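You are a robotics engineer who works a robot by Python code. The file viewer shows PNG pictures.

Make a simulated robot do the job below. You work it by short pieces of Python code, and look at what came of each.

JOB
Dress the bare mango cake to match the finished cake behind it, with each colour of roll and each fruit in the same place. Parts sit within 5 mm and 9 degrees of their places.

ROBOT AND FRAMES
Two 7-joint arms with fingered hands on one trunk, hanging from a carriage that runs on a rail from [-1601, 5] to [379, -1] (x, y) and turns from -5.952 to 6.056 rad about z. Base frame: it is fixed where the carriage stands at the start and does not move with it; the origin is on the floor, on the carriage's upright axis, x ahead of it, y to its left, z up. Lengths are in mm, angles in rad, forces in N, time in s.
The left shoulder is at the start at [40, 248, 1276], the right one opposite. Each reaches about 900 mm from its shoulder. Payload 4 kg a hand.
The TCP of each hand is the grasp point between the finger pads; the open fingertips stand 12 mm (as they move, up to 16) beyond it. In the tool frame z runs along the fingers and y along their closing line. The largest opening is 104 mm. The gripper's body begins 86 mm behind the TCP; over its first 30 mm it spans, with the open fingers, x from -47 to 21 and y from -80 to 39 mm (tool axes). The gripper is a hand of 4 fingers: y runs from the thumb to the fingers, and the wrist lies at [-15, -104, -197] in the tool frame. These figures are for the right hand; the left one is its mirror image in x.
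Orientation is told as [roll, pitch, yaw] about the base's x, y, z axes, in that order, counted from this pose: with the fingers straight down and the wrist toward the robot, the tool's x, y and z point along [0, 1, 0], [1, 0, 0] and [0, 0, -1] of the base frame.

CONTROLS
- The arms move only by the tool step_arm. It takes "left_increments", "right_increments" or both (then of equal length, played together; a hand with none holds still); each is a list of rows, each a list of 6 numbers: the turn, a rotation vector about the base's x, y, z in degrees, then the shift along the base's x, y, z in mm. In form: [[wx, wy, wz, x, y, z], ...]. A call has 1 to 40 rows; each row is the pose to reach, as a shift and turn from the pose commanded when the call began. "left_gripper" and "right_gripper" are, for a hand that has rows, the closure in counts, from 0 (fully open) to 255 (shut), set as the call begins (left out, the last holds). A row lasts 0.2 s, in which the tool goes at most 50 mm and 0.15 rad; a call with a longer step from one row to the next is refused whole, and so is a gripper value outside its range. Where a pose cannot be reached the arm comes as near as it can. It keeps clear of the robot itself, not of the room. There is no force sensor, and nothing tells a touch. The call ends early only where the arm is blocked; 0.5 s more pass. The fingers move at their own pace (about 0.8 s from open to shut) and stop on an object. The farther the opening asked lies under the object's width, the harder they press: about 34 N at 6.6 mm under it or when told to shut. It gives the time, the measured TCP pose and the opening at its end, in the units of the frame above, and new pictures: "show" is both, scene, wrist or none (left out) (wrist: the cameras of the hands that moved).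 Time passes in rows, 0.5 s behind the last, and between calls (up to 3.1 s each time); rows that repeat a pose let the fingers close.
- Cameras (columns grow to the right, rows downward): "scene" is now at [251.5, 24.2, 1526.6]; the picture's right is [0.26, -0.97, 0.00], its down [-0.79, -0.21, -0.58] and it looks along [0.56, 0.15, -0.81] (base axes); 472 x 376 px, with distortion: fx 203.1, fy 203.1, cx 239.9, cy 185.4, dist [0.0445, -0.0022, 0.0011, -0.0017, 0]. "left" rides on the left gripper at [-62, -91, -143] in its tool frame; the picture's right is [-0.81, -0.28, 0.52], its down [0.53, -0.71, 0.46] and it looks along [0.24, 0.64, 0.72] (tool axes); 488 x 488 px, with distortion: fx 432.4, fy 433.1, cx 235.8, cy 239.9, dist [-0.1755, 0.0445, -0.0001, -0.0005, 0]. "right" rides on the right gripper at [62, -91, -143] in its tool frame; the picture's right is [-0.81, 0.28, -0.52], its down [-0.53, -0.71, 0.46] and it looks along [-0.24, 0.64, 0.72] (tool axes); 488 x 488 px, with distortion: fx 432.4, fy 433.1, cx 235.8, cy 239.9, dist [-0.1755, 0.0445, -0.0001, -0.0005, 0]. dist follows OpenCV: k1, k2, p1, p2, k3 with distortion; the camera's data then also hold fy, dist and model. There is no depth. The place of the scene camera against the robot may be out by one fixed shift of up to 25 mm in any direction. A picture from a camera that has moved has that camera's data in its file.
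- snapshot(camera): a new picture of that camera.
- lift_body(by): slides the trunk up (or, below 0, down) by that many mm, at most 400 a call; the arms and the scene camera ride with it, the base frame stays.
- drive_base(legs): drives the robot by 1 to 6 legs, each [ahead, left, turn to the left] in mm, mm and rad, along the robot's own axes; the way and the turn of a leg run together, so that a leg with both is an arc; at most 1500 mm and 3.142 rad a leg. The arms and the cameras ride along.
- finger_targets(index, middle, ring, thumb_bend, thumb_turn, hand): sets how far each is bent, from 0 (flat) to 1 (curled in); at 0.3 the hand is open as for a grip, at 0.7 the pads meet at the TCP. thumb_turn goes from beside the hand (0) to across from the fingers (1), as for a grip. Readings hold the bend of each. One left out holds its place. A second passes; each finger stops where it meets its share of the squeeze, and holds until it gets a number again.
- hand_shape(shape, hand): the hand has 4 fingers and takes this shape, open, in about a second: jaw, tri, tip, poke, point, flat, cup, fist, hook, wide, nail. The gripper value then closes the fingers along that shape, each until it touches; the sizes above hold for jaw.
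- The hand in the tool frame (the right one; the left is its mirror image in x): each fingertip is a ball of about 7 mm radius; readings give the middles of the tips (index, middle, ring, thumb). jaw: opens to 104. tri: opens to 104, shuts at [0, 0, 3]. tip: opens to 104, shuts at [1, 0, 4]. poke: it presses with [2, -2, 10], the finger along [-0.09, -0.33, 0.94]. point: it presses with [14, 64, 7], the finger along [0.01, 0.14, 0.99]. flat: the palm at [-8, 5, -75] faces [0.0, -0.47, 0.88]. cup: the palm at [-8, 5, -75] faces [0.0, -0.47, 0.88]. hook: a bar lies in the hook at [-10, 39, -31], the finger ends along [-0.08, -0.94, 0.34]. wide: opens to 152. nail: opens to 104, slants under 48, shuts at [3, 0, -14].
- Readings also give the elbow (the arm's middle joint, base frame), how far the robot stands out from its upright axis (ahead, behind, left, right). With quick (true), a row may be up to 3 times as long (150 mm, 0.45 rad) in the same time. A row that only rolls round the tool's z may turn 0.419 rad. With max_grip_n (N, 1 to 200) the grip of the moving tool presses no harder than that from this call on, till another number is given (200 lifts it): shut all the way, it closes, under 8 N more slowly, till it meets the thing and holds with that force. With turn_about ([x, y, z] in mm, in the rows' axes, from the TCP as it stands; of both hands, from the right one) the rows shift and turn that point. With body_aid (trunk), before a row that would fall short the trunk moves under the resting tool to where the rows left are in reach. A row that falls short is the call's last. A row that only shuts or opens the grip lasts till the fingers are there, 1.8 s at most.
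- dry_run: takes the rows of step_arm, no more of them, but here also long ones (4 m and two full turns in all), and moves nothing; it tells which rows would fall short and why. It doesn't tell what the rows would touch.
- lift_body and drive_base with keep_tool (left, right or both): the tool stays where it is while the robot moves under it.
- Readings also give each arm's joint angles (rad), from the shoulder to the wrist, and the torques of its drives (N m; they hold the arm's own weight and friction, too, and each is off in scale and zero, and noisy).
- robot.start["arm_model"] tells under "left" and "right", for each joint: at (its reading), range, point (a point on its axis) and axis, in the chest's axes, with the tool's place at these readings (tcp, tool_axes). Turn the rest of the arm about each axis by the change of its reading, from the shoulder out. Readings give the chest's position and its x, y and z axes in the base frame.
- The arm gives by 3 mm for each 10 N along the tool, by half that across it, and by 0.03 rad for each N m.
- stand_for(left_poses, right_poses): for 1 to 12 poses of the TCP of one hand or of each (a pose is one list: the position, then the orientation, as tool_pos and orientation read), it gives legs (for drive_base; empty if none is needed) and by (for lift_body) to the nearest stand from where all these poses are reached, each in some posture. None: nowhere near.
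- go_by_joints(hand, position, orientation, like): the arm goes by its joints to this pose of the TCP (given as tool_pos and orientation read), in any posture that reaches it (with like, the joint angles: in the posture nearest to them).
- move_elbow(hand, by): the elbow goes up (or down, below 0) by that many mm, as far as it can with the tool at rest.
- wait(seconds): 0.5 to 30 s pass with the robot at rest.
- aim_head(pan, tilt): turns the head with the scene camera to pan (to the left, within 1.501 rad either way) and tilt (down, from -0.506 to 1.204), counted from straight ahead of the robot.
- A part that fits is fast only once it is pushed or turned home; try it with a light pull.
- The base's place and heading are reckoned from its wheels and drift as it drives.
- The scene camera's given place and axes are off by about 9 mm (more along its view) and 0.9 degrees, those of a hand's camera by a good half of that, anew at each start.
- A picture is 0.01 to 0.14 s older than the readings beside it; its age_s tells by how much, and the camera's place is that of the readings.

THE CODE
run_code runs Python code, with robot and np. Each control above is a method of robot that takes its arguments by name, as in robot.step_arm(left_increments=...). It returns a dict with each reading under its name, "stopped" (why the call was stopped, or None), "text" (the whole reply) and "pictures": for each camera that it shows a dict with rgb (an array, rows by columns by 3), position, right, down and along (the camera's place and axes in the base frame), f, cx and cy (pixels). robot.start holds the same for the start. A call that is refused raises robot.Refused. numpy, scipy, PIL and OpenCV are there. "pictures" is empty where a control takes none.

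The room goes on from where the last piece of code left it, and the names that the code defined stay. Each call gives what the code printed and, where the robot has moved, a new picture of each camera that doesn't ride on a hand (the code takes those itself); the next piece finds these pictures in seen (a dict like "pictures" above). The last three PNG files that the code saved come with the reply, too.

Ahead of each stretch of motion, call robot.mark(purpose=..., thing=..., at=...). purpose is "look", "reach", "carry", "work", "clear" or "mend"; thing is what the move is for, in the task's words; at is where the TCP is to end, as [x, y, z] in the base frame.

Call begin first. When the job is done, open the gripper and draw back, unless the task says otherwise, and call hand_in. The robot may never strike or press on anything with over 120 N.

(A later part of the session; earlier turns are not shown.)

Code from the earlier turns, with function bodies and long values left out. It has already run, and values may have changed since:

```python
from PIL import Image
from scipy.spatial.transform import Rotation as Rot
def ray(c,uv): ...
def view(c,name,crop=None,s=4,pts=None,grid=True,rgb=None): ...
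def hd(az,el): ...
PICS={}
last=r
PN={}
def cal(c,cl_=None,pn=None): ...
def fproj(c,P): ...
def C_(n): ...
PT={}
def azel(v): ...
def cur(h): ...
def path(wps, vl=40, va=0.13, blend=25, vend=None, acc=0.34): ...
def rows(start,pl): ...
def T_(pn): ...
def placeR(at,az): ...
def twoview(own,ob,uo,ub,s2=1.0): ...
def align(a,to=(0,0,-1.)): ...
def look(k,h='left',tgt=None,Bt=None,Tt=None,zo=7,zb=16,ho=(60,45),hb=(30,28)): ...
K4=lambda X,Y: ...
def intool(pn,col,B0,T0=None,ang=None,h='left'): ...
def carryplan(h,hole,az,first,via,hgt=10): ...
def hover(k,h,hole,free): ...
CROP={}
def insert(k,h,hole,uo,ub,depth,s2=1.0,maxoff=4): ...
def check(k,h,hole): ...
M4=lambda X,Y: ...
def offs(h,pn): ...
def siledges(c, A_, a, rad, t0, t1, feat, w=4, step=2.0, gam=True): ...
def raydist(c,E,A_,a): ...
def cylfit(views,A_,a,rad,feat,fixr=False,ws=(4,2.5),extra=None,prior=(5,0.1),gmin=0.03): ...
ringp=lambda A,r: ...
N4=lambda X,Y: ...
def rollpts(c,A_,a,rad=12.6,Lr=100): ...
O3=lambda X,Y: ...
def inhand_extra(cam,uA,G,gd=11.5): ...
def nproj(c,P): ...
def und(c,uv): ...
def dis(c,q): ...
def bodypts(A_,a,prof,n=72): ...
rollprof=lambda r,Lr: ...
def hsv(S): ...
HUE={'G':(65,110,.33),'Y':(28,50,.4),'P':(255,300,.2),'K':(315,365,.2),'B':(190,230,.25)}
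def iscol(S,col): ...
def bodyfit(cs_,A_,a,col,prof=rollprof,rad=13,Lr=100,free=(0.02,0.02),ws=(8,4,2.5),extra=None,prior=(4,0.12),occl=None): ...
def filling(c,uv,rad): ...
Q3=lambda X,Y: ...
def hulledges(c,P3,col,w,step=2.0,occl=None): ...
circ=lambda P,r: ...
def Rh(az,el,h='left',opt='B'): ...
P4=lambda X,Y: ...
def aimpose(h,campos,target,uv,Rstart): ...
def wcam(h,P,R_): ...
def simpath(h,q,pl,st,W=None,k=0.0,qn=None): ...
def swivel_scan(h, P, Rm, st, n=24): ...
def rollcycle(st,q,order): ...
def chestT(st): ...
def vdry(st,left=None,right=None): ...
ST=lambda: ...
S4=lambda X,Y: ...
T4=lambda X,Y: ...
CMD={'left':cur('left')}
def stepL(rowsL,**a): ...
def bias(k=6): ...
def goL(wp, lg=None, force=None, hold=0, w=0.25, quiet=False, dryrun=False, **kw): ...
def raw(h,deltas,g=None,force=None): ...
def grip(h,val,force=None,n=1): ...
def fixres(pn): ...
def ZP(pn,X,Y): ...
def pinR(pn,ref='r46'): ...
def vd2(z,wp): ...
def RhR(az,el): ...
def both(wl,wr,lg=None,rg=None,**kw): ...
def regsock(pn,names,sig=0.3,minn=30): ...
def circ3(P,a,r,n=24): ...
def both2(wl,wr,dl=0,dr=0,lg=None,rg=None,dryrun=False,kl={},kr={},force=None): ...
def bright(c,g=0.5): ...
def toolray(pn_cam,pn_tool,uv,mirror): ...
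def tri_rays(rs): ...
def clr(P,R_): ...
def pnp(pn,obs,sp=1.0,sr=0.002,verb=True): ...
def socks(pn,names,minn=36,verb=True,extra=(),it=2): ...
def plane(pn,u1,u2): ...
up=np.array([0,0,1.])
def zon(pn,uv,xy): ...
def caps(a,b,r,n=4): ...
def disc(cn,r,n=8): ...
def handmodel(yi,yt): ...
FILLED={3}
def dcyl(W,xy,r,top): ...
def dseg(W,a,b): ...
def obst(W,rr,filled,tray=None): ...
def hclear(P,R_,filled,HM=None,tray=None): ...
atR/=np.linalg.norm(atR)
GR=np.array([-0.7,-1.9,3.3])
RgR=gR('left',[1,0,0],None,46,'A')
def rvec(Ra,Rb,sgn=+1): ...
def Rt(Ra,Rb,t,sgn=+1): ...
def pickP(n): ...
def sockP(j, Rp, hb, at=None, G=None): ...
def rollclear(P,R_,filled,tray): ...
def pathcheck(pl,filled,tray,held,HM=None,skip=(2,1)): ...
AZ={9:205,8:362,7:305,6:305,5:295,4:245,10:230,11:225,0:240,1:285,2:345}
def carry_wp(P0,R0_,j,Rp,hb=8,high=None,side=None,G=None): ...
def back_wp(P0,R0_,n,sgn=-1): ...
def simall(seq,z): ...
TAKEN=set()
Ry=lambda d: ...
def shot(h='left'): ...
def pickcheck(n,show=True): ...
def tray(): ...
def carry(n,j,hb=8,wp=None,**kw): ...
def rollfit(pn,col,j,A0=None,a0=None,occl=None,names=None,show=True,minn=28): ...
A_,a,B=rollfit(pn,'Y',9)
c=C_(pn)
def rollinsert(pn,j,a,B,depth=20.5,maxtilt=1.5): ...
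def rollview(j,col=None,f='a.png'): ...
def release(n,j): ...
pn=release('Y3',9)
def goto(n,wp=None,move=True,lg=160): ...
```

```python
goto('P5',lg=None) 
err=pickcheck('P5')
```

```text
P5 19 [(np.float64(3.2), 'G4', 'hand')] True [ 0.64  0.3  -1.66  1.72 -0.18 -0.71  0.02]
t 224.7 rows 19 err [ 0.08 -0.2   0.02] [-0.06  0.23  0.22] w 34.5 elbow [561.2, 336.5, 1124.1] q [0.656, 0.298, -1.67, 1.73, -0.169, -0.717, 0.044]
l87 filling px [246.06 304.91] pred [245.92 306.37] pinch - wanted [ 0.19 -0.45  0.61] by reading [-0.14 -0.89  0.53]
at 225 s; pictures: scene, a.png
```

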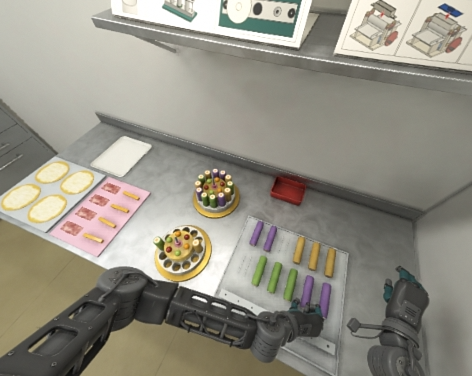

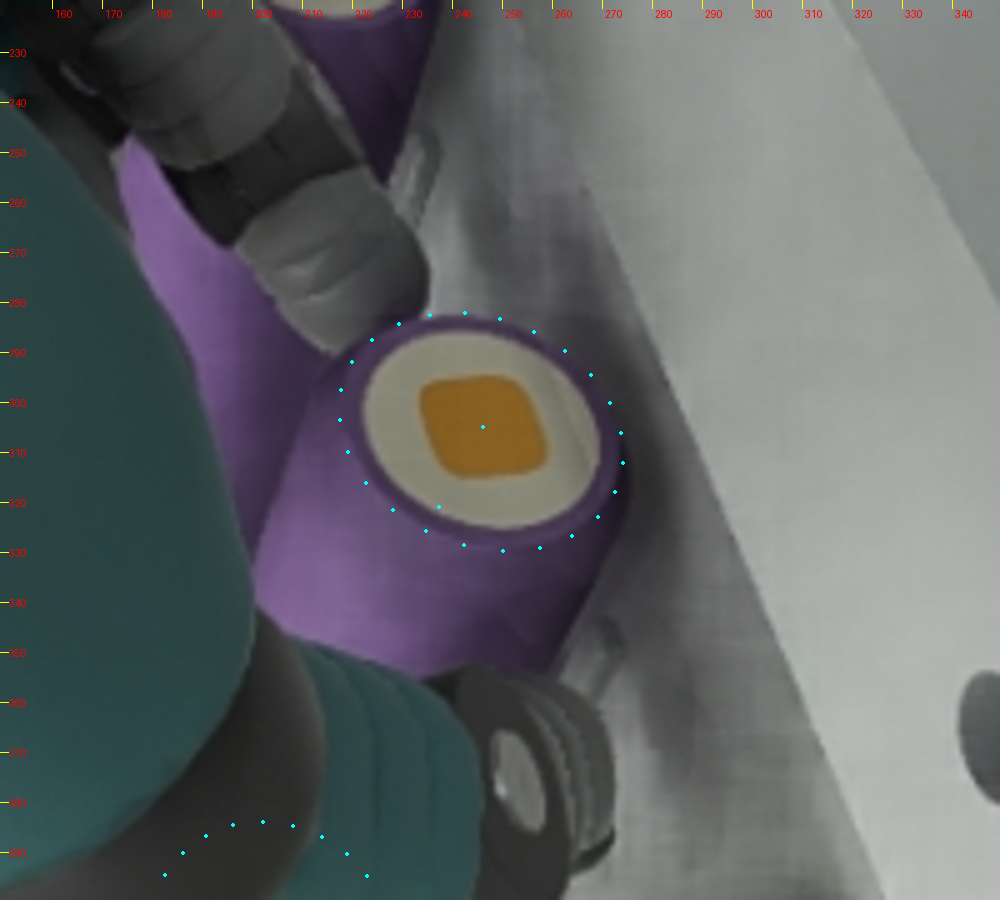

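```python
ck=['c']+['k%d'%i for i in range(6)]+['s%d'%i for i in range(12)]; X=np.array([PT[n] for n in ck]); Ds=[]
for q in('l65','l66','l67','l68','l73','l76','l77','l84','l85','l86'):
    o=cal(PICS[q])['position']; x=PN[q]; D=o+(X-o-x[:3])@Rot.from_rotvec(x[3:]).as_matrix()-X; Ds.append(D); print(q,D[0],end='; ')
dC=np.mean(Ds,0)[0]*[1,1,0]; print('\nshift',dC)
for n in ck: PT[n]=PT[n]+dC*0.8
GP=np.array([-1.6,-2.0,4.4])
_sockP=sockP
def sockP(j,Rp,hb,at=None,G=None): return PT['s%d'%j]+[0,0,hb+87.3]-Rp@GP
grip('left',255,10); TAKEN.add('P5')
if 17<last['left_width']<25 and carry('P5',8,hb=7):
    pn=shot(); A_,a,B=rollfit(pn,'P',8); view(C_(pn),'b.png',None,2)
```

```text
l65 [-0.07  1.77  0.14]; l66 [-0.65  1.61  0.11]; l67 [-0.4   1.56 -0.03]; l68 [-0.4   1.58 -0.  ]; l73 [-0.49  1.63  0.32]; l76 [-0.32  1.64  0.48]; l77 [-0.75  1.39  0.37]; l84 [0.04 1.37 0.34]; l85 [-0.21  2.27  0.19]; l86 [-0.07  2.08 -0.44]; 
shift [-0.33  1.69  0.  ]
t 226.0 w 22.2 [[0.3, 17.3, 4.0], [8.7, -5.0, -53.3], [25.3, -7.3, -61.5], [-0.3, -20.6, 3.3]]
28 [(np.float64(21.5), 'G4', 'hand'), (np.float64(7.9), 'ring', 'roll')]
t 232.0 rows 28 err [-0.83  0.28 -0.34] [-0.11 -0.25 -0.03] w 22.4 elbow [245.6, 434.9, 1145.0] q [-0.564, 0.693, -0.278, 2.41, -0.456, -1.087, 2.164]
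l88 pn [0.23 0.46 0.31] [ 0.04 -0.01 -0.02] res px [0.15 0.04 0.18]
[('s5', 45), ('s6', 63), ('s7', 49)]
fill [246.95 303.33] top in tool [-9.83 -1.2  -3.9 ] axis [-126.9, -89.1, 1.0] bottom - socket [-1.14 -0.15  8.26] [(45, 46)] [0.38] [0.46 0.29 0.61 0.2  0.34]
at 232 s; pictures: scene, a.png, b.png
```

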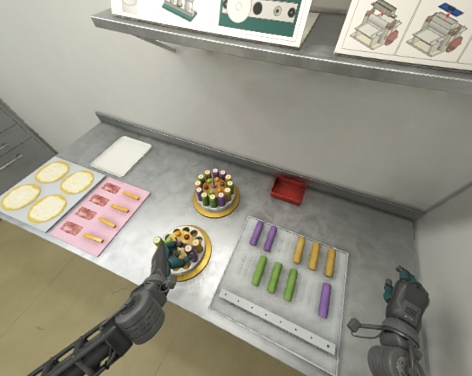

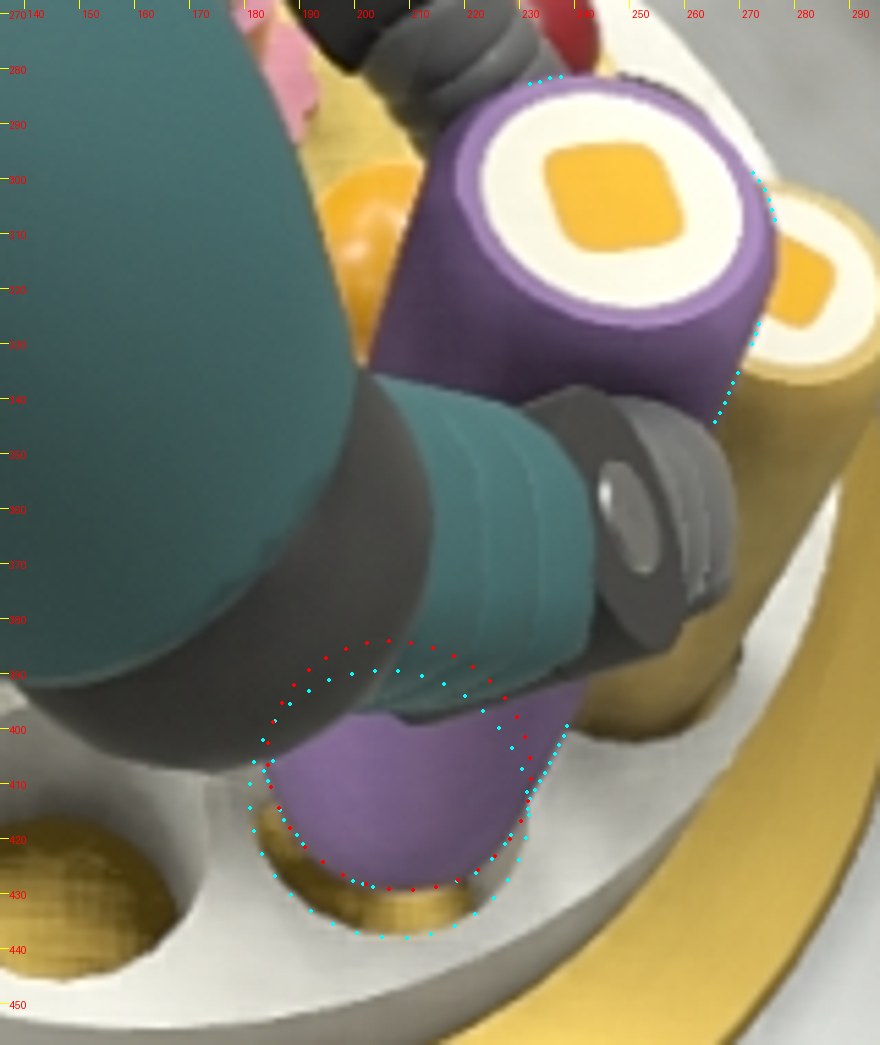

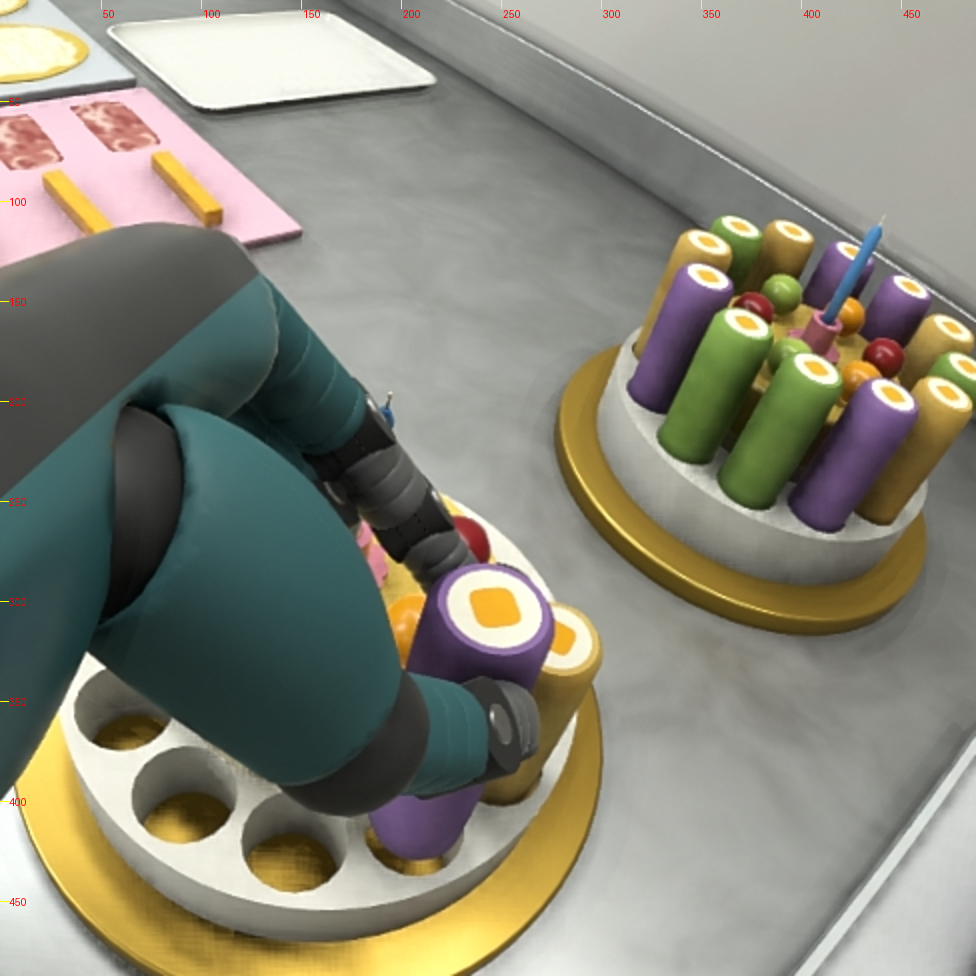

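```python
def putin(n,j,pn,a,B,depth=19):
    u0=filling(C_(pn),(245,304),18); z0=cur('left')[0][2]; hz=(B-PT['s%d'%j])[2]
    rollinsert(pn,j,a,B,depth); q=rollview(j,f='b.png'); u1=filling(C_(q),(245,304),18); dz=z0-cur('left')[0][2]
    if np.linalg.norm(u1-u0)>3 or dz<hz+depth-3.5 or last['stopped']: print('HELD: slip',u1-u0,dz); return False
    release(n,j); return True
putin('P5',8,pn,a,B)
```

```text
t 233.9 moved [  1.7   1.4 -26.3] asked [  1.14   0.15 -27.26] w 22.4
l89 fill [246.97 303.31] top if over socket [ -0.22   0.35 986.9 ]
t 235.2 w 35.8 [[0.2, 23.8, 4.1], [8.7, -4.3, -48.0], [25.0, -6.6, -55.7], [-0.4, -25.6, 2.6]]
l90 fill [252.4  287.91] top if over socket [ -0.31   0.49 996.16]
at 235 s; pictures: scene, b.png, a.png
```

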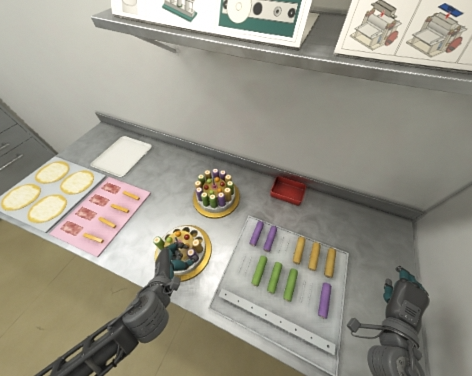

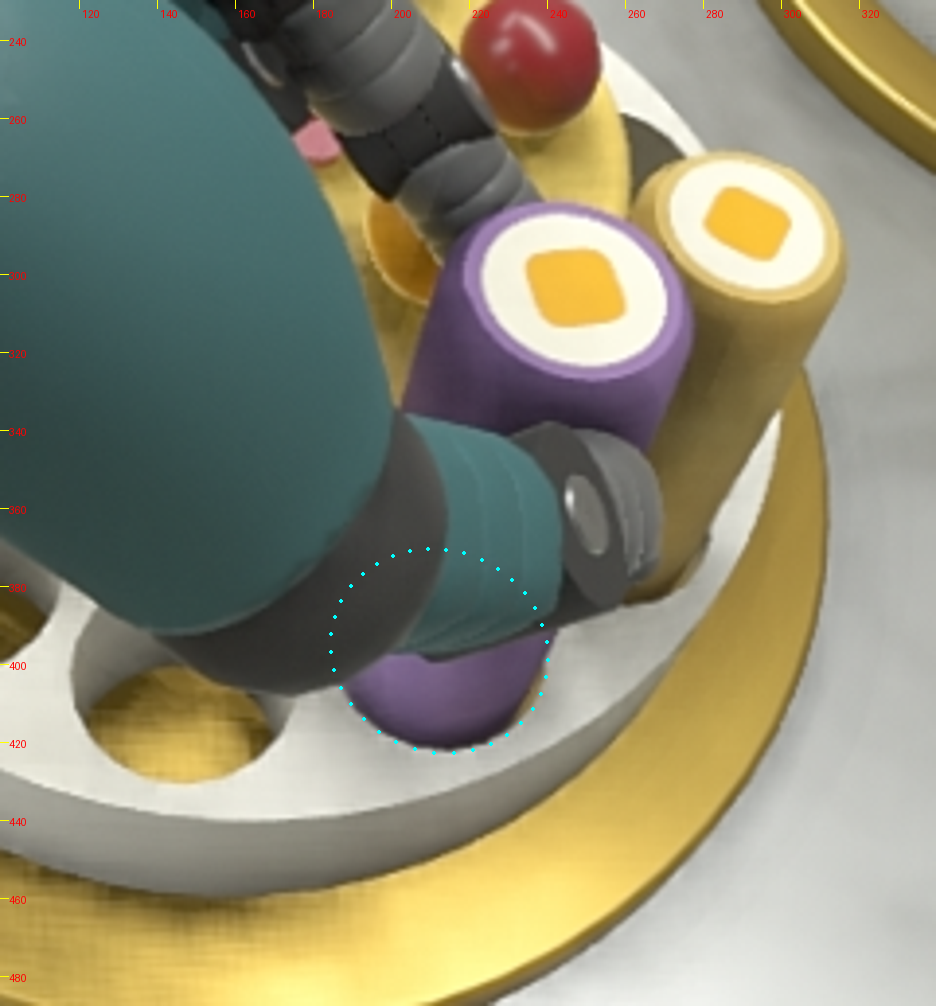

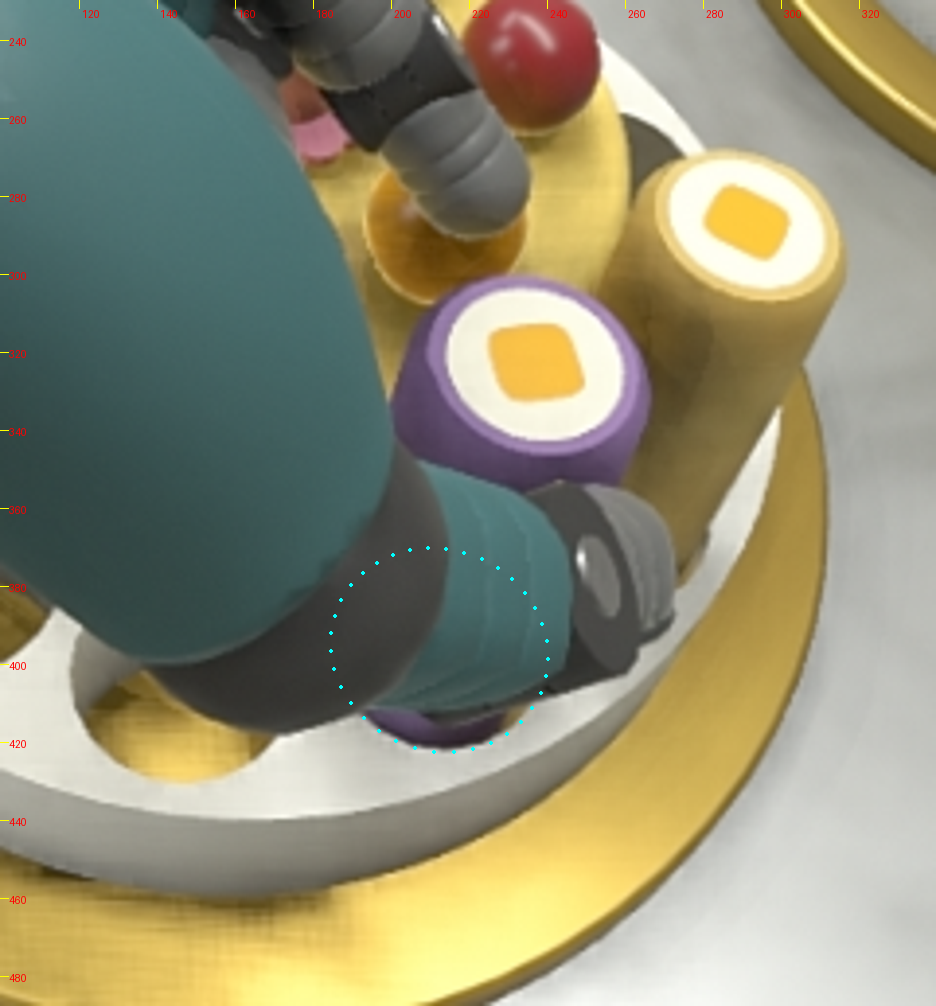

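```python
def topof(pn,j):
    c=C_(pn); S=PT['s%d'%j]; u=filling(c,fproj(c,S*[1,1,0]+[0,0,972.3])[0],18); d=np.ravel(ray(c,u)); o=c['position']
    return u,o+d*((S[:2]-o[:2])@d[:2])/(d[:2]@d[:2])-S*[1,1,0]
def release(n,j):
    robot.mark(purpose='clear',thing={'Y':'yellow','G':'green','P':'purple'}[n[0]]+' roll',at=[float(v) for v in cur('left')[0]])
    grip('left',170); pn=shot(); socks(pn,['s%d'%i for i in range(12) if i not in FILLED and i!=j],minn=28,verb=False); print(pn,'seated top',topof(pn,j))
    view(C_(pn),'c.png',(100,200,360,488),3.4,rgb=bright(C_(pn),0.8)); FILLED.add(j); return pn
print(topof('l90',8),topof('l90',9))
if goto('G2',lg=None): err=pickcheck('G2')
```

```text
(array([236.82, 322.49]), array([ -0.81,   1.27, 972.71])) (array([291.13, 286.45]), array([ -0.56,   1.19, 972.36]))
G2 27 [(np.float64(5.4), 'table', 'hand')] True [ 0.58  0.77 -1.54  1.97 -0.13 -0.47 -0.08]
t 241.0 rows 27 err [-0.62 -1.7   1.02] [ 0.06 -0.    0.16] w 35.8 elbow [487.4, 467.6, 1163.5] q [0.562, 0.775, -1.529, 1.972, -0.127, -0.469, -0.093]
l91 filling px [247.72 309.32] pred [247.25 308.08] pinch - wanted [-0.89 -1.87  1.21] by reading [-0.64 -1.44  1.09]
at 241 s; pictures: scene, a.png
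```

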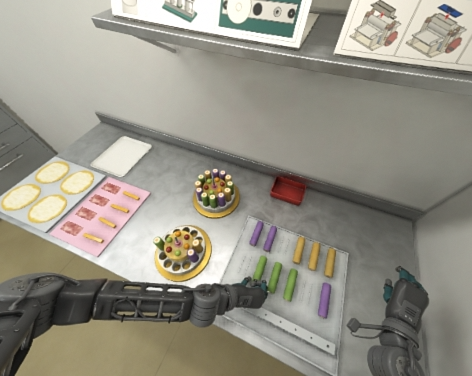

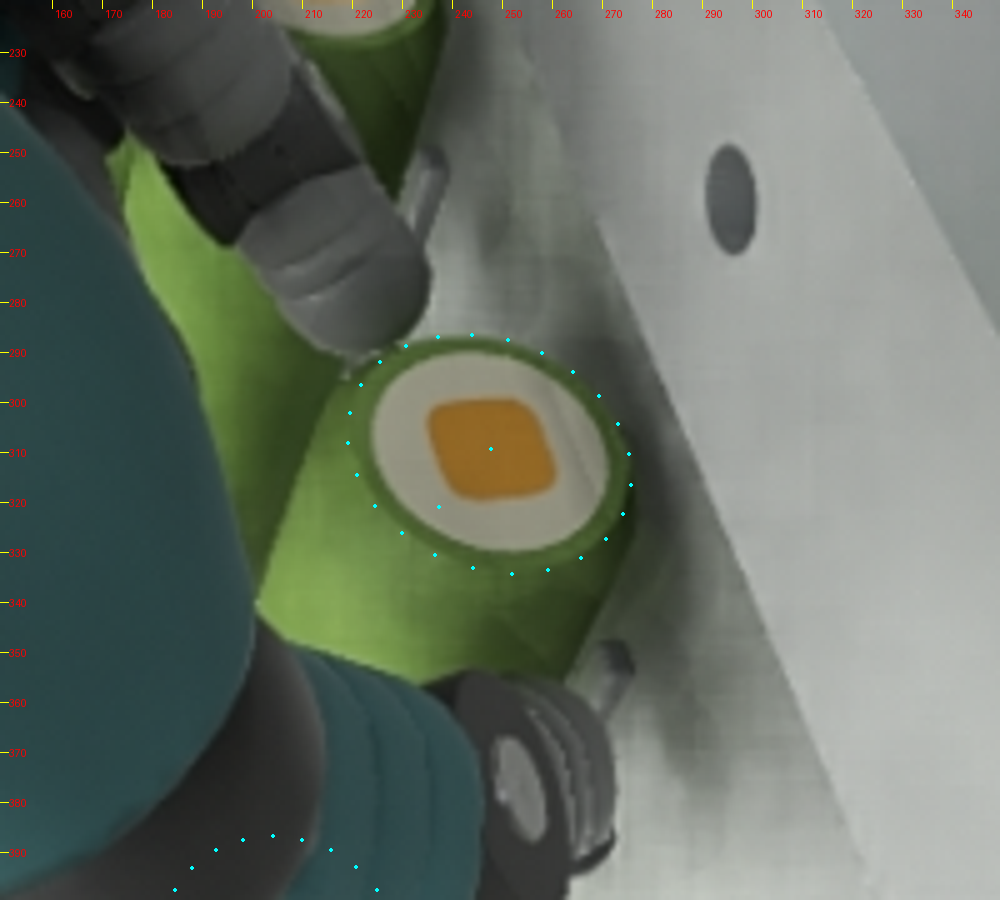

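```python
def take(n,err):
    if abs(err[0])>2.2 or abs(err[1])>1.5 or abs(err[2])>1.1:
        stepL([[0,0,0]+list(-0.9*err)],left_gripper=255,max_grip_n=10)
    grip('left',255,10); pn=shot(); print('fill',filling(C_(pn),(245,304),18)); TAKEN.add(n); return 17<last['left_width']<25
if take('G2',err) and carry('G2',7,hb=7):
    pn=shot(); A_,a,B=rollfit(pn,'G',7); view(C_(pn),'b.png',None,2)
```

```text
t 242.3 w 23.7 [[0.1, 16.2, 4.0], [8.1, -3.9, -52.0], [24.4, -6.2, -59.8], [0.2, -19.9, 2.7]]
fill [243.27 305.1 ]
24 [(np.float64(25.1), 's8', 'hand'), (np.float64(8.0), 'ring', 'roll')]
t 247.6 rows 24 err [ 2.65 -0.56 -1.54] [ 0.17  0.09 -0.14] w 23.6 elbow [269.1, 546.1, 1295.6] q [-0.998, 1.23, 0.199, 2.309, -0.047, -0.323, 2.047]
l93 pn [-0.23 -0.05  0.34] [ 0.02  0.   -0.03] res px [0.18 0.09 0.27]
[('s4', 53), ('s5', 51), ('s6', 49)]
fill [242.63 303.82] top in tool [-8.32 -0.95 -4.88] axis [-176.3, -88.7, 1.0] bottom - socket [-0.12  1.37  6.64] [(90, 91)] [0.33] [0.41 0.06 0.46 0.25 0.17]
at 248 s; pictures: scene, a.png, b.png
```

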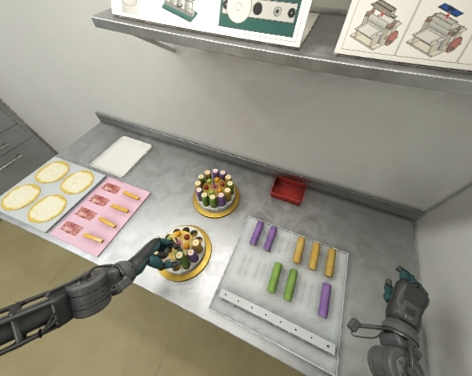

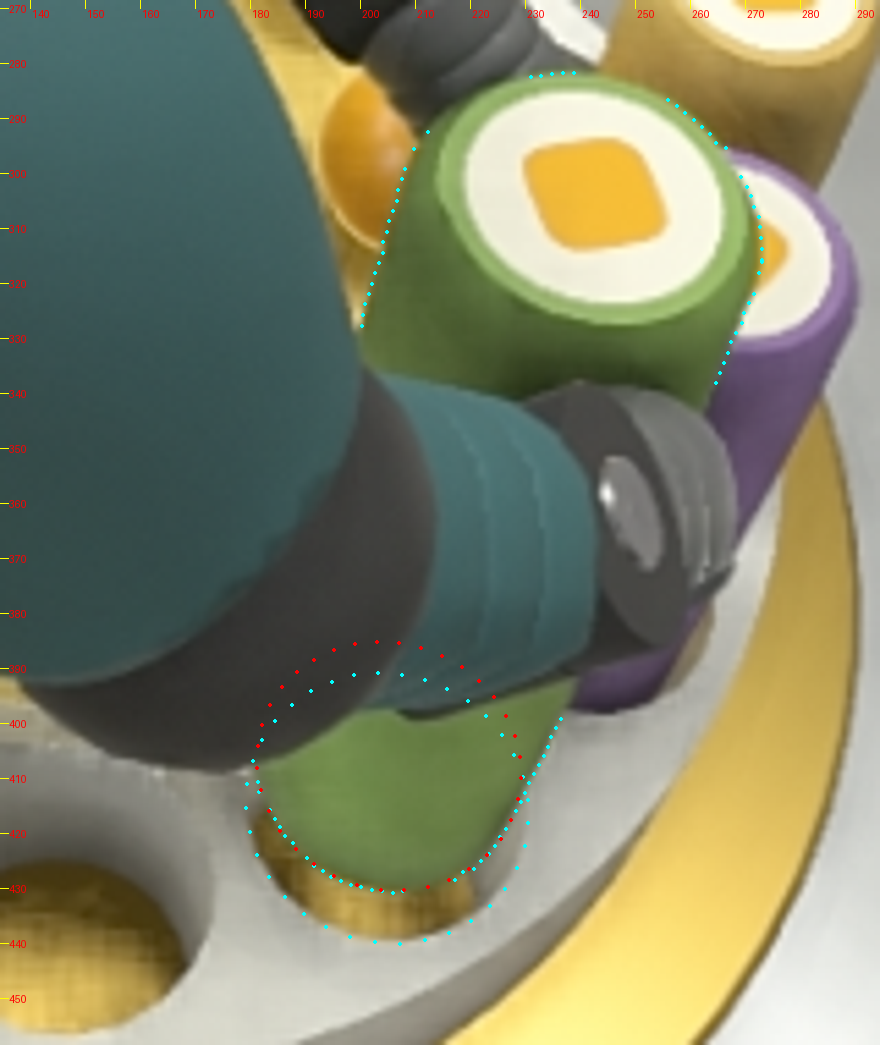

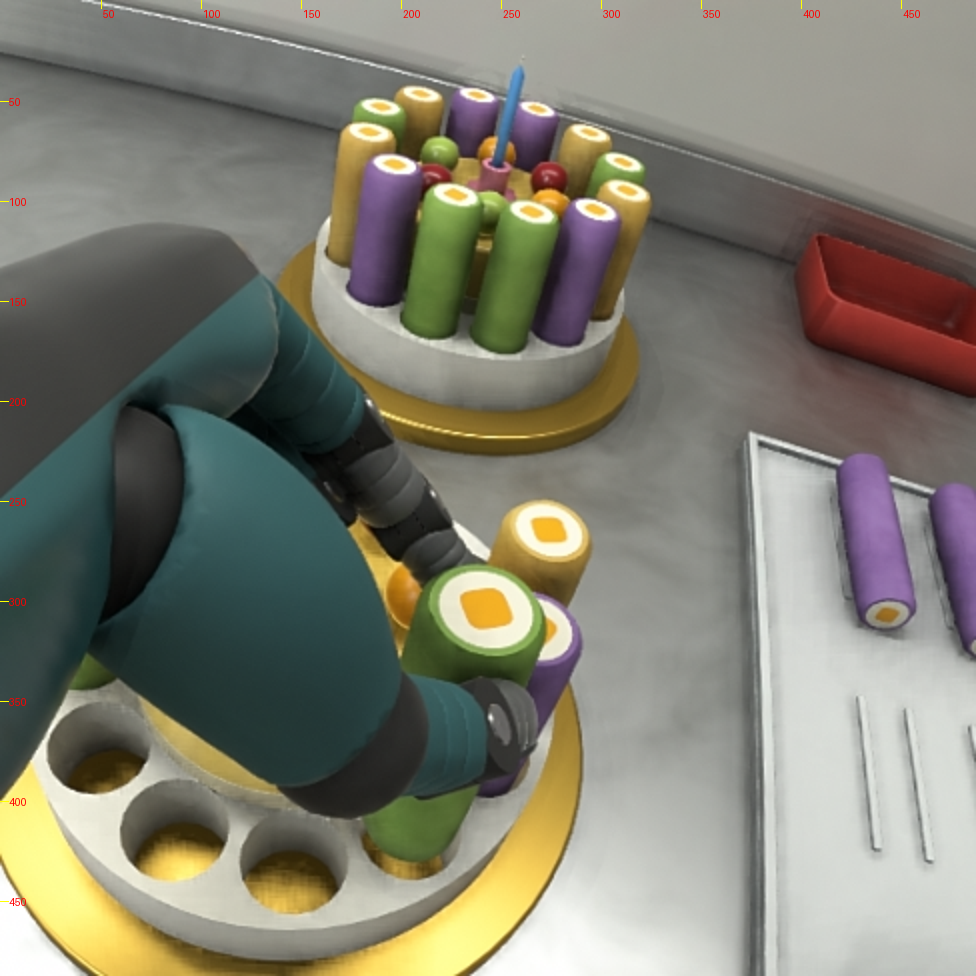

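```python
if putin('G2',7,pn,a,B): goto('G3',move=False)
```

```text
t 249.3 moved [ -2.4  -1.  -23. ] asked [  0.12  -1.37 -25.64] w 23.6
l94 fill [242.61 303.78] top if over socket [ -0.04  -0.48 986.55]
t 250.6 w 35.2 [[0.0, 24.0, 4.4], [8.7, -3.1, -50.6], [24.9, -6.7, -56.9], [-0.1, -23.7, 3.2]]
l95 seated top (array([235.4 , 324.07]), array([ -0.03,  -0.37, 972.56]))
G3 24 [(np.float64(5.4), 'table', 'hand')] True [ 0.5   0.62 -1.47  1.91 -0.09 -0.56 -0.19]
at 251 s; pictures: scene, b.png, c.png
```

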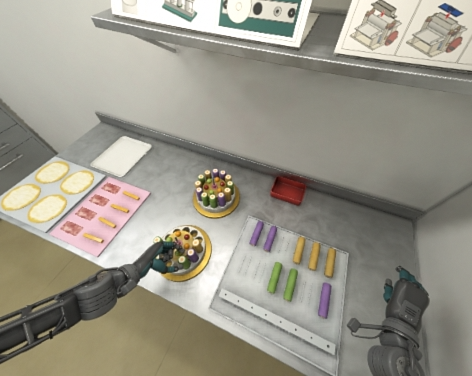

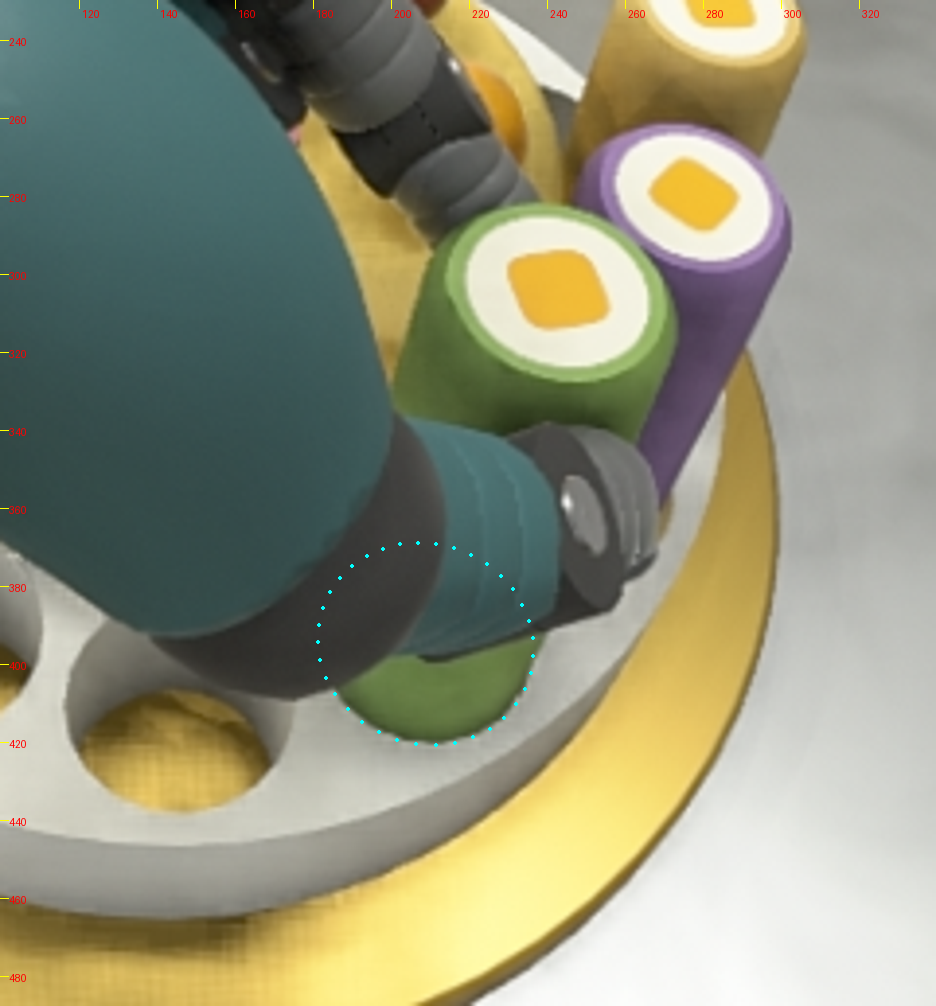

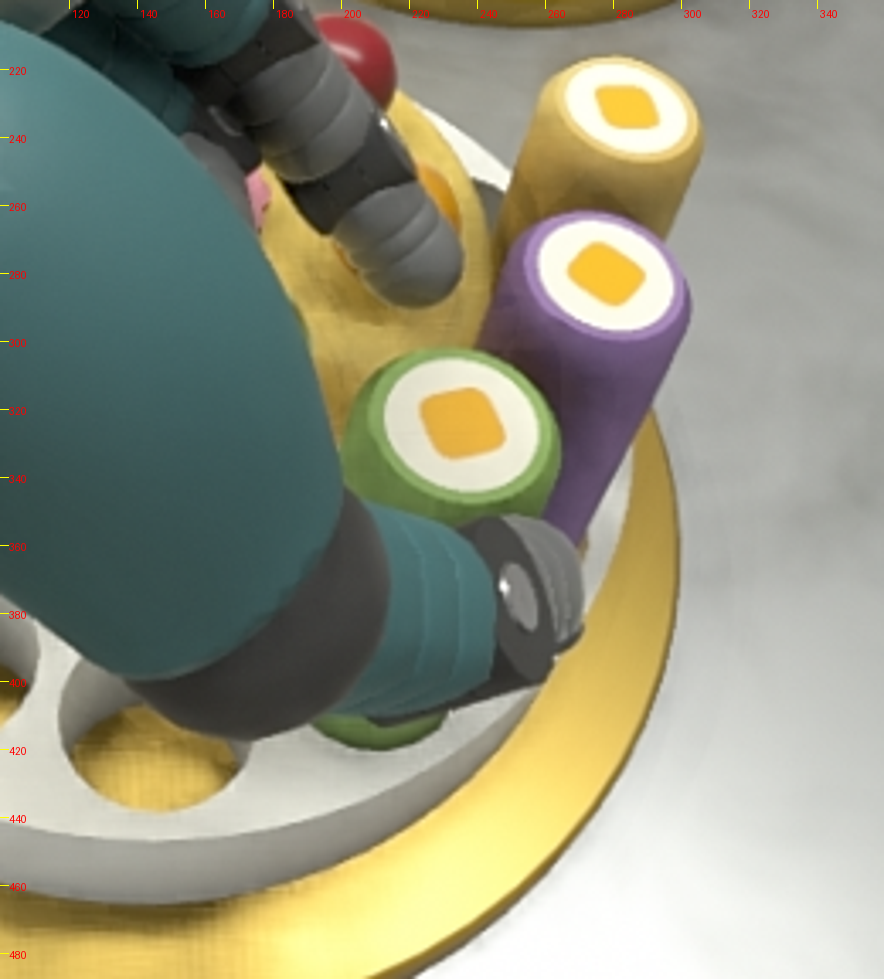

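```python
def drylong(wps,vl=110,va=0.3):
    cp,cR=CMD['left']; pl=[]; st=(cp,cR)
    for w in wps: pl+=path([st]+w,vl=vl,va=va,acc=1,vend=1); st=w[-1]
    rw=rows((cp,cR),pl)
    try: t=robot.dry_run(left_increments=[[float(v) for v in x] for x in rw])['text']
    except robot.Refused as e: return 'REFUSED %d '%len(rw)+str(e)[:120]
    return 'ok' if 'every row' in t else t[:200]
def low_wp(P0,R0_,j,Rp,hb=7,rr=48,sgn=-1,start=262):
    Pp=sockP(j,Rp,hb); ph=17.4+30*j; C0=PT['c']*[1,1,0]; z=Pp[2]+22; off=(Pp-PT['s%d'%j])*[1,1,0]
    arc=[C0+hd(a,0)*(66+rr)+off+[0,0,z] for a in np.arange(ph,start+sgn*-0.01,-sgn*25)[::-1]]
    M=(P0+arc[0])/2; M[2]=1010; L=len(arc)
    wp=[(P0+[0,0,22],R0_),(P0*0.88+0.12*arc[0]*[1,1,0]+[0,0,0.12*P0[2]+80],Rt(R0_,Rp,0.2)),(M,Rt(R0_,Rp,0.5))]
    wp+=[(P,Rt(R0_,Rp,min(1,0.8+0.2*i/max(1,L-2)))) for i,P in enumerate(arc)]
    return wp+[(Pp+hd(ph,0)*6+[0,0,10],Rp),(Pp,Rp)]
def evalcycle(n,j,az,fn,filled=None,**kw):
    filled=filled or FILLED; Rp=placeR(atR,az); w1=back_wp(*cur('left'),n); w2=fn(pickP(n),RgR,j,Rp,**kw); w3=[(sockP(j,Rp,-19),Rp)]
    pl1=path([cur('left')]+w1); pl2=path([w1[-1]]+w2,vend=.15); s=simpath('left',last['left_joint angles'],pl1+pl2+w3,ST()); Q=np.array([x[0] for x in s[len(pl1):]])
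    print(n,j,az,fn.__name__,len(pl2),drylong([w1,w2,w3]),[(float(x[0]),x[1]) for x in pathcheck(pl2,filled,[t for t in tray() if t!=n],True,skip=(1,1))],'end %.1f %s'%hclear(w3[0][0],Rp,filled),'simerr %.0f'%max(x[2] for x in s),'q',np.round(Q[-1],2),'J4max %.2f J1min %.2f |J6|min %.2f'%(Q[:,3].max(),Q[:,0].min(),np.abs(Q[:,5]).min()))
for az in(255,270,285,300):
    for fn in(low_wp,carry_wp): evalcycle('G3',6,az,fn)
```

```text
G3 6 255 low_wp 22 ok [(22.1, 'candle'), (0.5, 's8')] end 3.6 s7 simerr 0 q [ 0.55  1.51 -1.31  1.88  2.76 -0.52 -0.9 ] J4max 2.28 J1min 0.52 |J6|min 0.31
G3 6 255 carry_wp 22 ok [(20.0, 'candle'), (3.8, 'tier')] end 3.6 s7 simerr 0 q [ 0.6   1.52 -1.37  1.88  2.77 -0.52 -0.91] J4max 2.34 J1min 0.52 |J6|min 0.35
G3 6 270 low_wp 23 ok [(25.5, 's7'), (-0.7, 's8')] end 3.7 k3 simerr 12 q [ 1.68  1.64 -2.49  2.04  2.86 -0.25 -0.9 ] J4max 2.33 J1min 0.31 |J6|min 0.04
G3 6 270 carry_wp 23 ok [(28.5, 's7'), (4.1, 'tier')] end 3.7 k3 simerr 0 q [-0.82  1.8  -0.17  2.01  0.86  0.36  1.25] J4max 2.41 J1min -0.82 |J6|min 0.05
G3 6 285 low_wp 24 ok [(28.1, 's7'), (-0.0, 's8')] end 5.3 k3 simerr 0 q [-0.92  1.01  0.26  2.14  1.5  -0.31  0.27] J4max 2.39 J1min -1.14 |J6|min 0.21
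G3 6 285 carry_wp 24 ok [(30.9, 's7'), (4.5, 'tier')] end 5.3 k3 simerr 16 q [ 1.7   1.73 -2.56  2.17 -0.89 -0.06  2.93] J4max 2.49 J1min -0.44 |J6|min 0.00
G3 6 300 low_wp 25 ok [(31.0, 's7'), (-2.1, 's8')] end 9.1 k3 simerr 0 q [-0.95  0.84  0.24  2.25  0.64 -0.32  1.1 ] J4max 2.49 J1min -1.15 |J6|min 0.32
G3 6 300 carry_wp 25 left hand would fall short: row 15, 16, 17 (row 15: joint 4 at its end (1 is at the shoulder); short by 16.0 mm and 0.105 rad; another posture of the arm reaches the last pose; with body_aid the robot [(33.6, 's7'), (4.8, 'tier')] end 9.1 k3 simerr 24 q [-0.96  0.87  0.24  2.25  0.58 -0.3   1.19] J4max 2.51 J1min -1.15 |J6|min 0.30
at 251 s; pictures: scene
```

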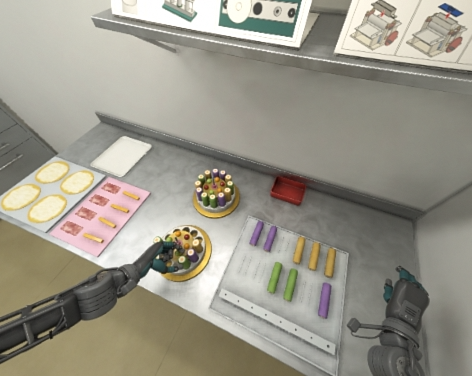

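```python
for j,f in((6,FILLED),(5,FILLED|{6}),(4,FILLED|{6,5}),(4,FILLED),(5,FILLED|{4}),(6,FILLED|{4,5}),(2,set(range(12))-{2}),(2,set(range(12))-{2,1,0}),(1,set(range(12))-{1})):
    for dp in(17,13):
        s=''
        for az in range(200,385,10):
            Rp=placeR(atR,az); cl_,k=hclear(sockP(j,Rp,-dp),Rp,f)
            if cl_>2: s+=' %d:%.0f%s'%(az,cl_,k[:2])
        print('s%d'%j,sorted(f),dp,s)
```

```text
s6 [3, 7, 8, 9] 17  260:6s7 270:6k3 280:6k3 290:8k3 300:11k3 310:14k3 320:13s7 330:10s7 340:7s7 350:3s7
s6 [3, 7, 8, 9] 13  250:3s7 260:7s7 270:9k3 280:10k3 290:11k3 300:14k3 310:16s7 320:14s7 330:11s7 340:8s7 350:4s7
s5 [3, 6, 7, 8, 9] 17  280:5s3 290:8k2 300:10s6 310:7s6 320:3s6
s5 [3, 6, 7, 8, 9] 13  220:3s6 230:5s3 280:8s3 290:11k2 300:11s6 310:8s6 320:4s6
s4 [3, 5, 6, 7, 8, 9] 17  200:6s3 210:5s3 220:4s3 230:4s3 240:4s3 250:3s3
s4 [3, 5, 6, 7, 8, 9] 13  200:7s5 210:7s3 220:7s3 230:8s3 240:8s3 250:6s3 380:2s5
s4 [3, 7, 8, 9] 17  200:6s3 210:5s3 220:4s3 230:4s3 240:4s3 250:3s3 350:6s3 360:9s3 370:10k2 380:8k2
s4 [3, 7, 8, 9] 13  200:9s3 210:7s3 220:7s3 230:8s3 240:8s3 250:6s3 340:3s3 350:7s3 360:10s3 370:13k2 380:11k2
s5 [3, 4, 7, 8, 9] 17  220:2s3 280:3s4 380:6s4
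s5 [3, 4, 7, 8, 9] 13  210:5s4 220:5s3 230:5s3 280:6s4 370:3s4 380:7s4
s6 [3, 4, 5, 7, 8, 9] 17  310:3s5
s6 [3, 4, 5, 7, 8, 9] 13  250:3s7 260:5s4 310:6s5
s2 [0, 1, 3, 4, 5, 6, 7, 8, 9, 10, 11] 17  340:3s3 350:6s3 360:5s3 370:2s4
s2 [0, 1, 3, 4, 5, 6, 7, 8, 9, 10, 11] 13  320:2s3 330:5s3 340:7s3 350:9s3 360:7s3 370:5s4
s2 [3, 4, 5, 6, 7, 8, 9, 10, 11] 17  200:13s3 210:10s3 220:7s3 230:3s3 340:3s3 350:6s3 360:5s3 370:2s4
s2 [3, 4, 5, 6, 7, 8, 9, 10, 11] 13  200:14s3 210:11s3 220:8s3 230:4s3 320:2s3 330:5s3 340:7s3 350:9s3 360:7s3 370:5s4
s1 [0, 2, 3, 4, 5, 6, 7, 8, 9, 10, 11] 17  310:3s2 320:6s2 330:5s2 340:2s3
s1 [0, 2, 3, 4, 5, 6, 7, 8, 9, 10, 11] 13  290:2s2 300:5s2 310:7s2 320:9s2 330:7s2 340:5s3
at 251 s; pictures: none, as the robot has not moved
```

```python
def high_wp(P0,R0_,j,Rp,hb=7,V=None,zt=1073,out=5):
    Pp=sockP(j,Rp,hb); o=hd(17.4+30*j,0); off=(Pp-PT['s%d'%j])*[1,1,0]
    V=np.array((V or {0:(826,290),1:(815,320),2:(800,345),6:(695,265),5:(688,290),4:(695,320),10:(800,230),11:(820,260)}[j])+(zt+3,),float)
    M=(P0+V)/2; M[2]=1040
    return [(P0+[0,0,22],R0_),(P0*0.88+0.12*V*[1,1,0]+[0,0,0.12*P0[2]+82],Rt(R0_,Rp,0.2)),(M,Rt(R0_,Rp,0.55)),(V,Rt(R0_,Rp,0.92)),(Pp*[1,1,0]+o*(out+3)+[0,0,zt+3],Rp),(Pp+o*out+[0,0,32],Rp),(Pp,Rp)]
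for az in(256,260,264): evalcycle('G3',6,az,high_wp)
AZ[6]=259
if goto('G3',lg=None): err=pickcheck('G3')
```

```text
G3 6 256 high_wp 22 ok [(21.1, 'candle'), (4.7, 'tier')] end 4.1 s7 simerr 0 q [ 0.6   1.52 -1.37  1.89  2.79 -0.5  -0.92] J4max 2.35 J1min 0.52 |J6|min 0.34
G3 6 260 high_wp 22 ok [(24.4, 'candle'), (4.8, 'tier')] end 4.3 k3 simerr 0 q [ 0.4   1.54 -1.19  1.92  2.86 -0.43 -0.96] J4max 2.36 J1min 0.40 |J6|min 0.28
G3 6 264 high_wp 23 ok [(26.5, 's7'), (4.8, 'tier')] end 3.9 k3 simerr 12 q [ 1.43  1.58 -2.23  1.98  2.86 -0.35 -0.92] J4max 2.38 J1min 0.47 |J6|min 0.21
G3 24 [(np.float64(5.4), 'table', 'hand')] True [ 0.5   0.62 -1.47  1.91 -0.09 -0.56 -0.19]
t 255.9 rows 24 err [ 0.08  1.   -1.18] [-0.29  0.11 -0.18] w 35.3 elbow [491.4, 429.5, 1127.7] q [0.485, 0.621, -1.459, 1.915, -0.084, -0.548, -0.208]
l96 filling px [245.21 304.96] pred [242.24 302.69] pinch - wanted [-0.12 -0.29  0.44] by reading [ 0.13  0.77 -0.56]
at 256 s; pictures: scene, a.png
```

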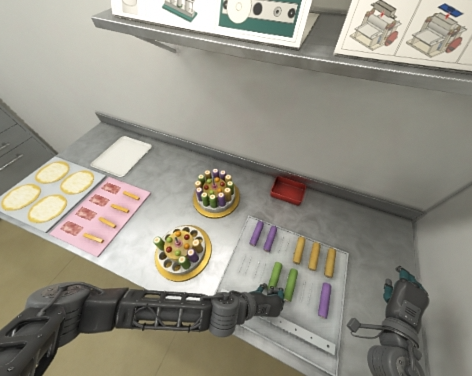

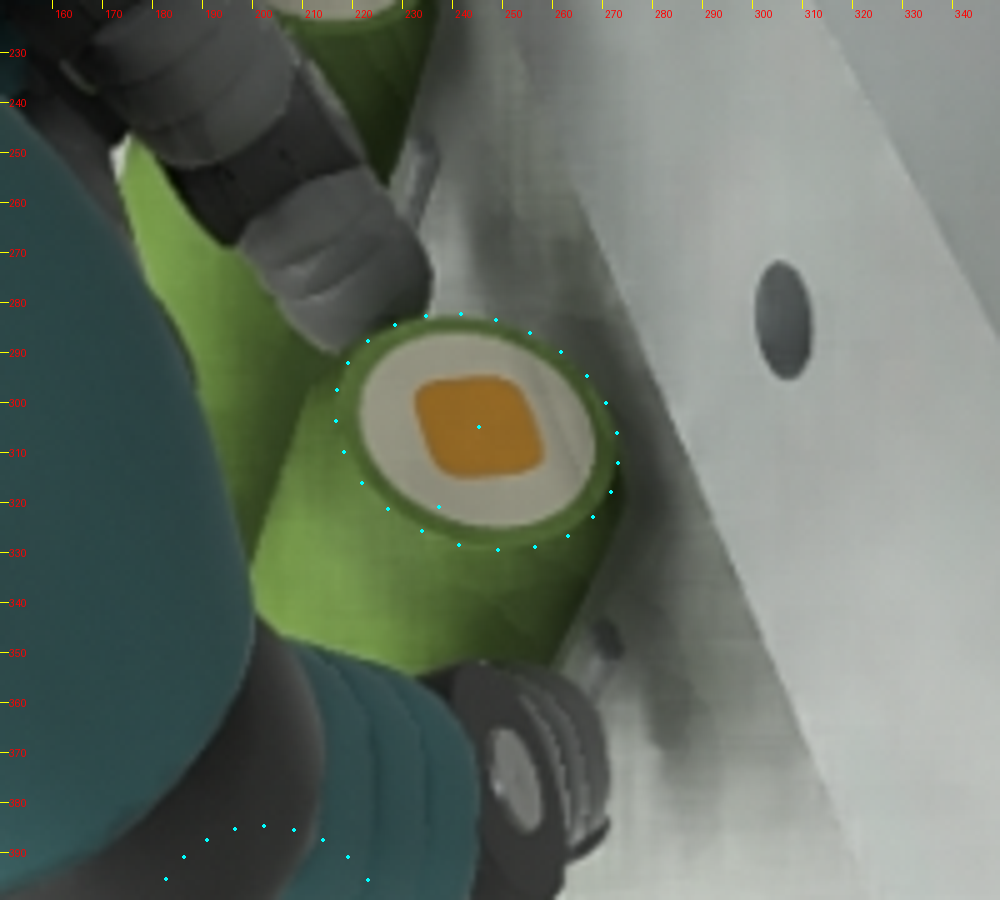

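```python
def carry(n,j,fn=None,hb=7,**kw):
    Rp=placeR(atR,AZ[j]); wp=(fn or carry_wp)(*cur('left'),j,Rp,hb,**kw)
    pl=path([cur('left')]+wp,vend=0.15); cl_=pathcheck(pl,FILLED,tray(),True,skip=(1,1)); print(len(pl),cl_)
    if min(x[0] for x in cl_)<4 or not goL(wp+[(sockP(j,Rp,-19),Rp)],dryrun=True,vend=0.15): print('NOT MOVED'); return False
    robot.mark(purpose='carry',thing={'Y':'yellow','G':'green','P':'purple'}[n[0]]+' roll',at=[float(v) for v in sockP(j,Rp,-17)])
    r=goL(wp,vend=0.15); return not r['stopped']
AZ[6]=257
if take('G3',err) and carry('G3',6,high_wp):
    pn=shot(); A_,a,B=rollfit(pn,'G',6); view(C_(pn),'b.png',None,2)
```

```text
t 257.4 w 21.8 [[-1.6, 16.4, 4.2], [8.9, -4.2, -53.2], [24.6, -6.2, -60.8], [0.3, -20.5, 2.5]]
fill [244.8  303.59]
22 [(np.float64(21.9), 'candle', 'hand'), (np.float64(4.7), 'tier', 'roll')]
t 262.3 rows 22 err [-0.86 -0.56 -2.34] [ 0.08  0.27 -0.19] w 24.1 elbow [363.2, 573.9, 1359.9] q [0.602, 1.583, -1.339, 1.955, 2.759, -0.489, -0.848]
l98 pn [ 0.96  0.08 -1.01] [-0.01  0.05  0.09] res px [2.57 0.66 0.24]
[('s1', 29), ('s4', 47), ('s5', 63)]
fill [236.52 304.71] top in tool [-6.81 -0.64 -5.92] axis [-118.8, -76.5, 1.0] bottom - socket [ -8.24 -17.79   6.56] [(35, 45)] [0.41] [0.33 0.3  0.52 0.72 0.45]
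at 262 s; pictures: scene, a.png, b.png
```

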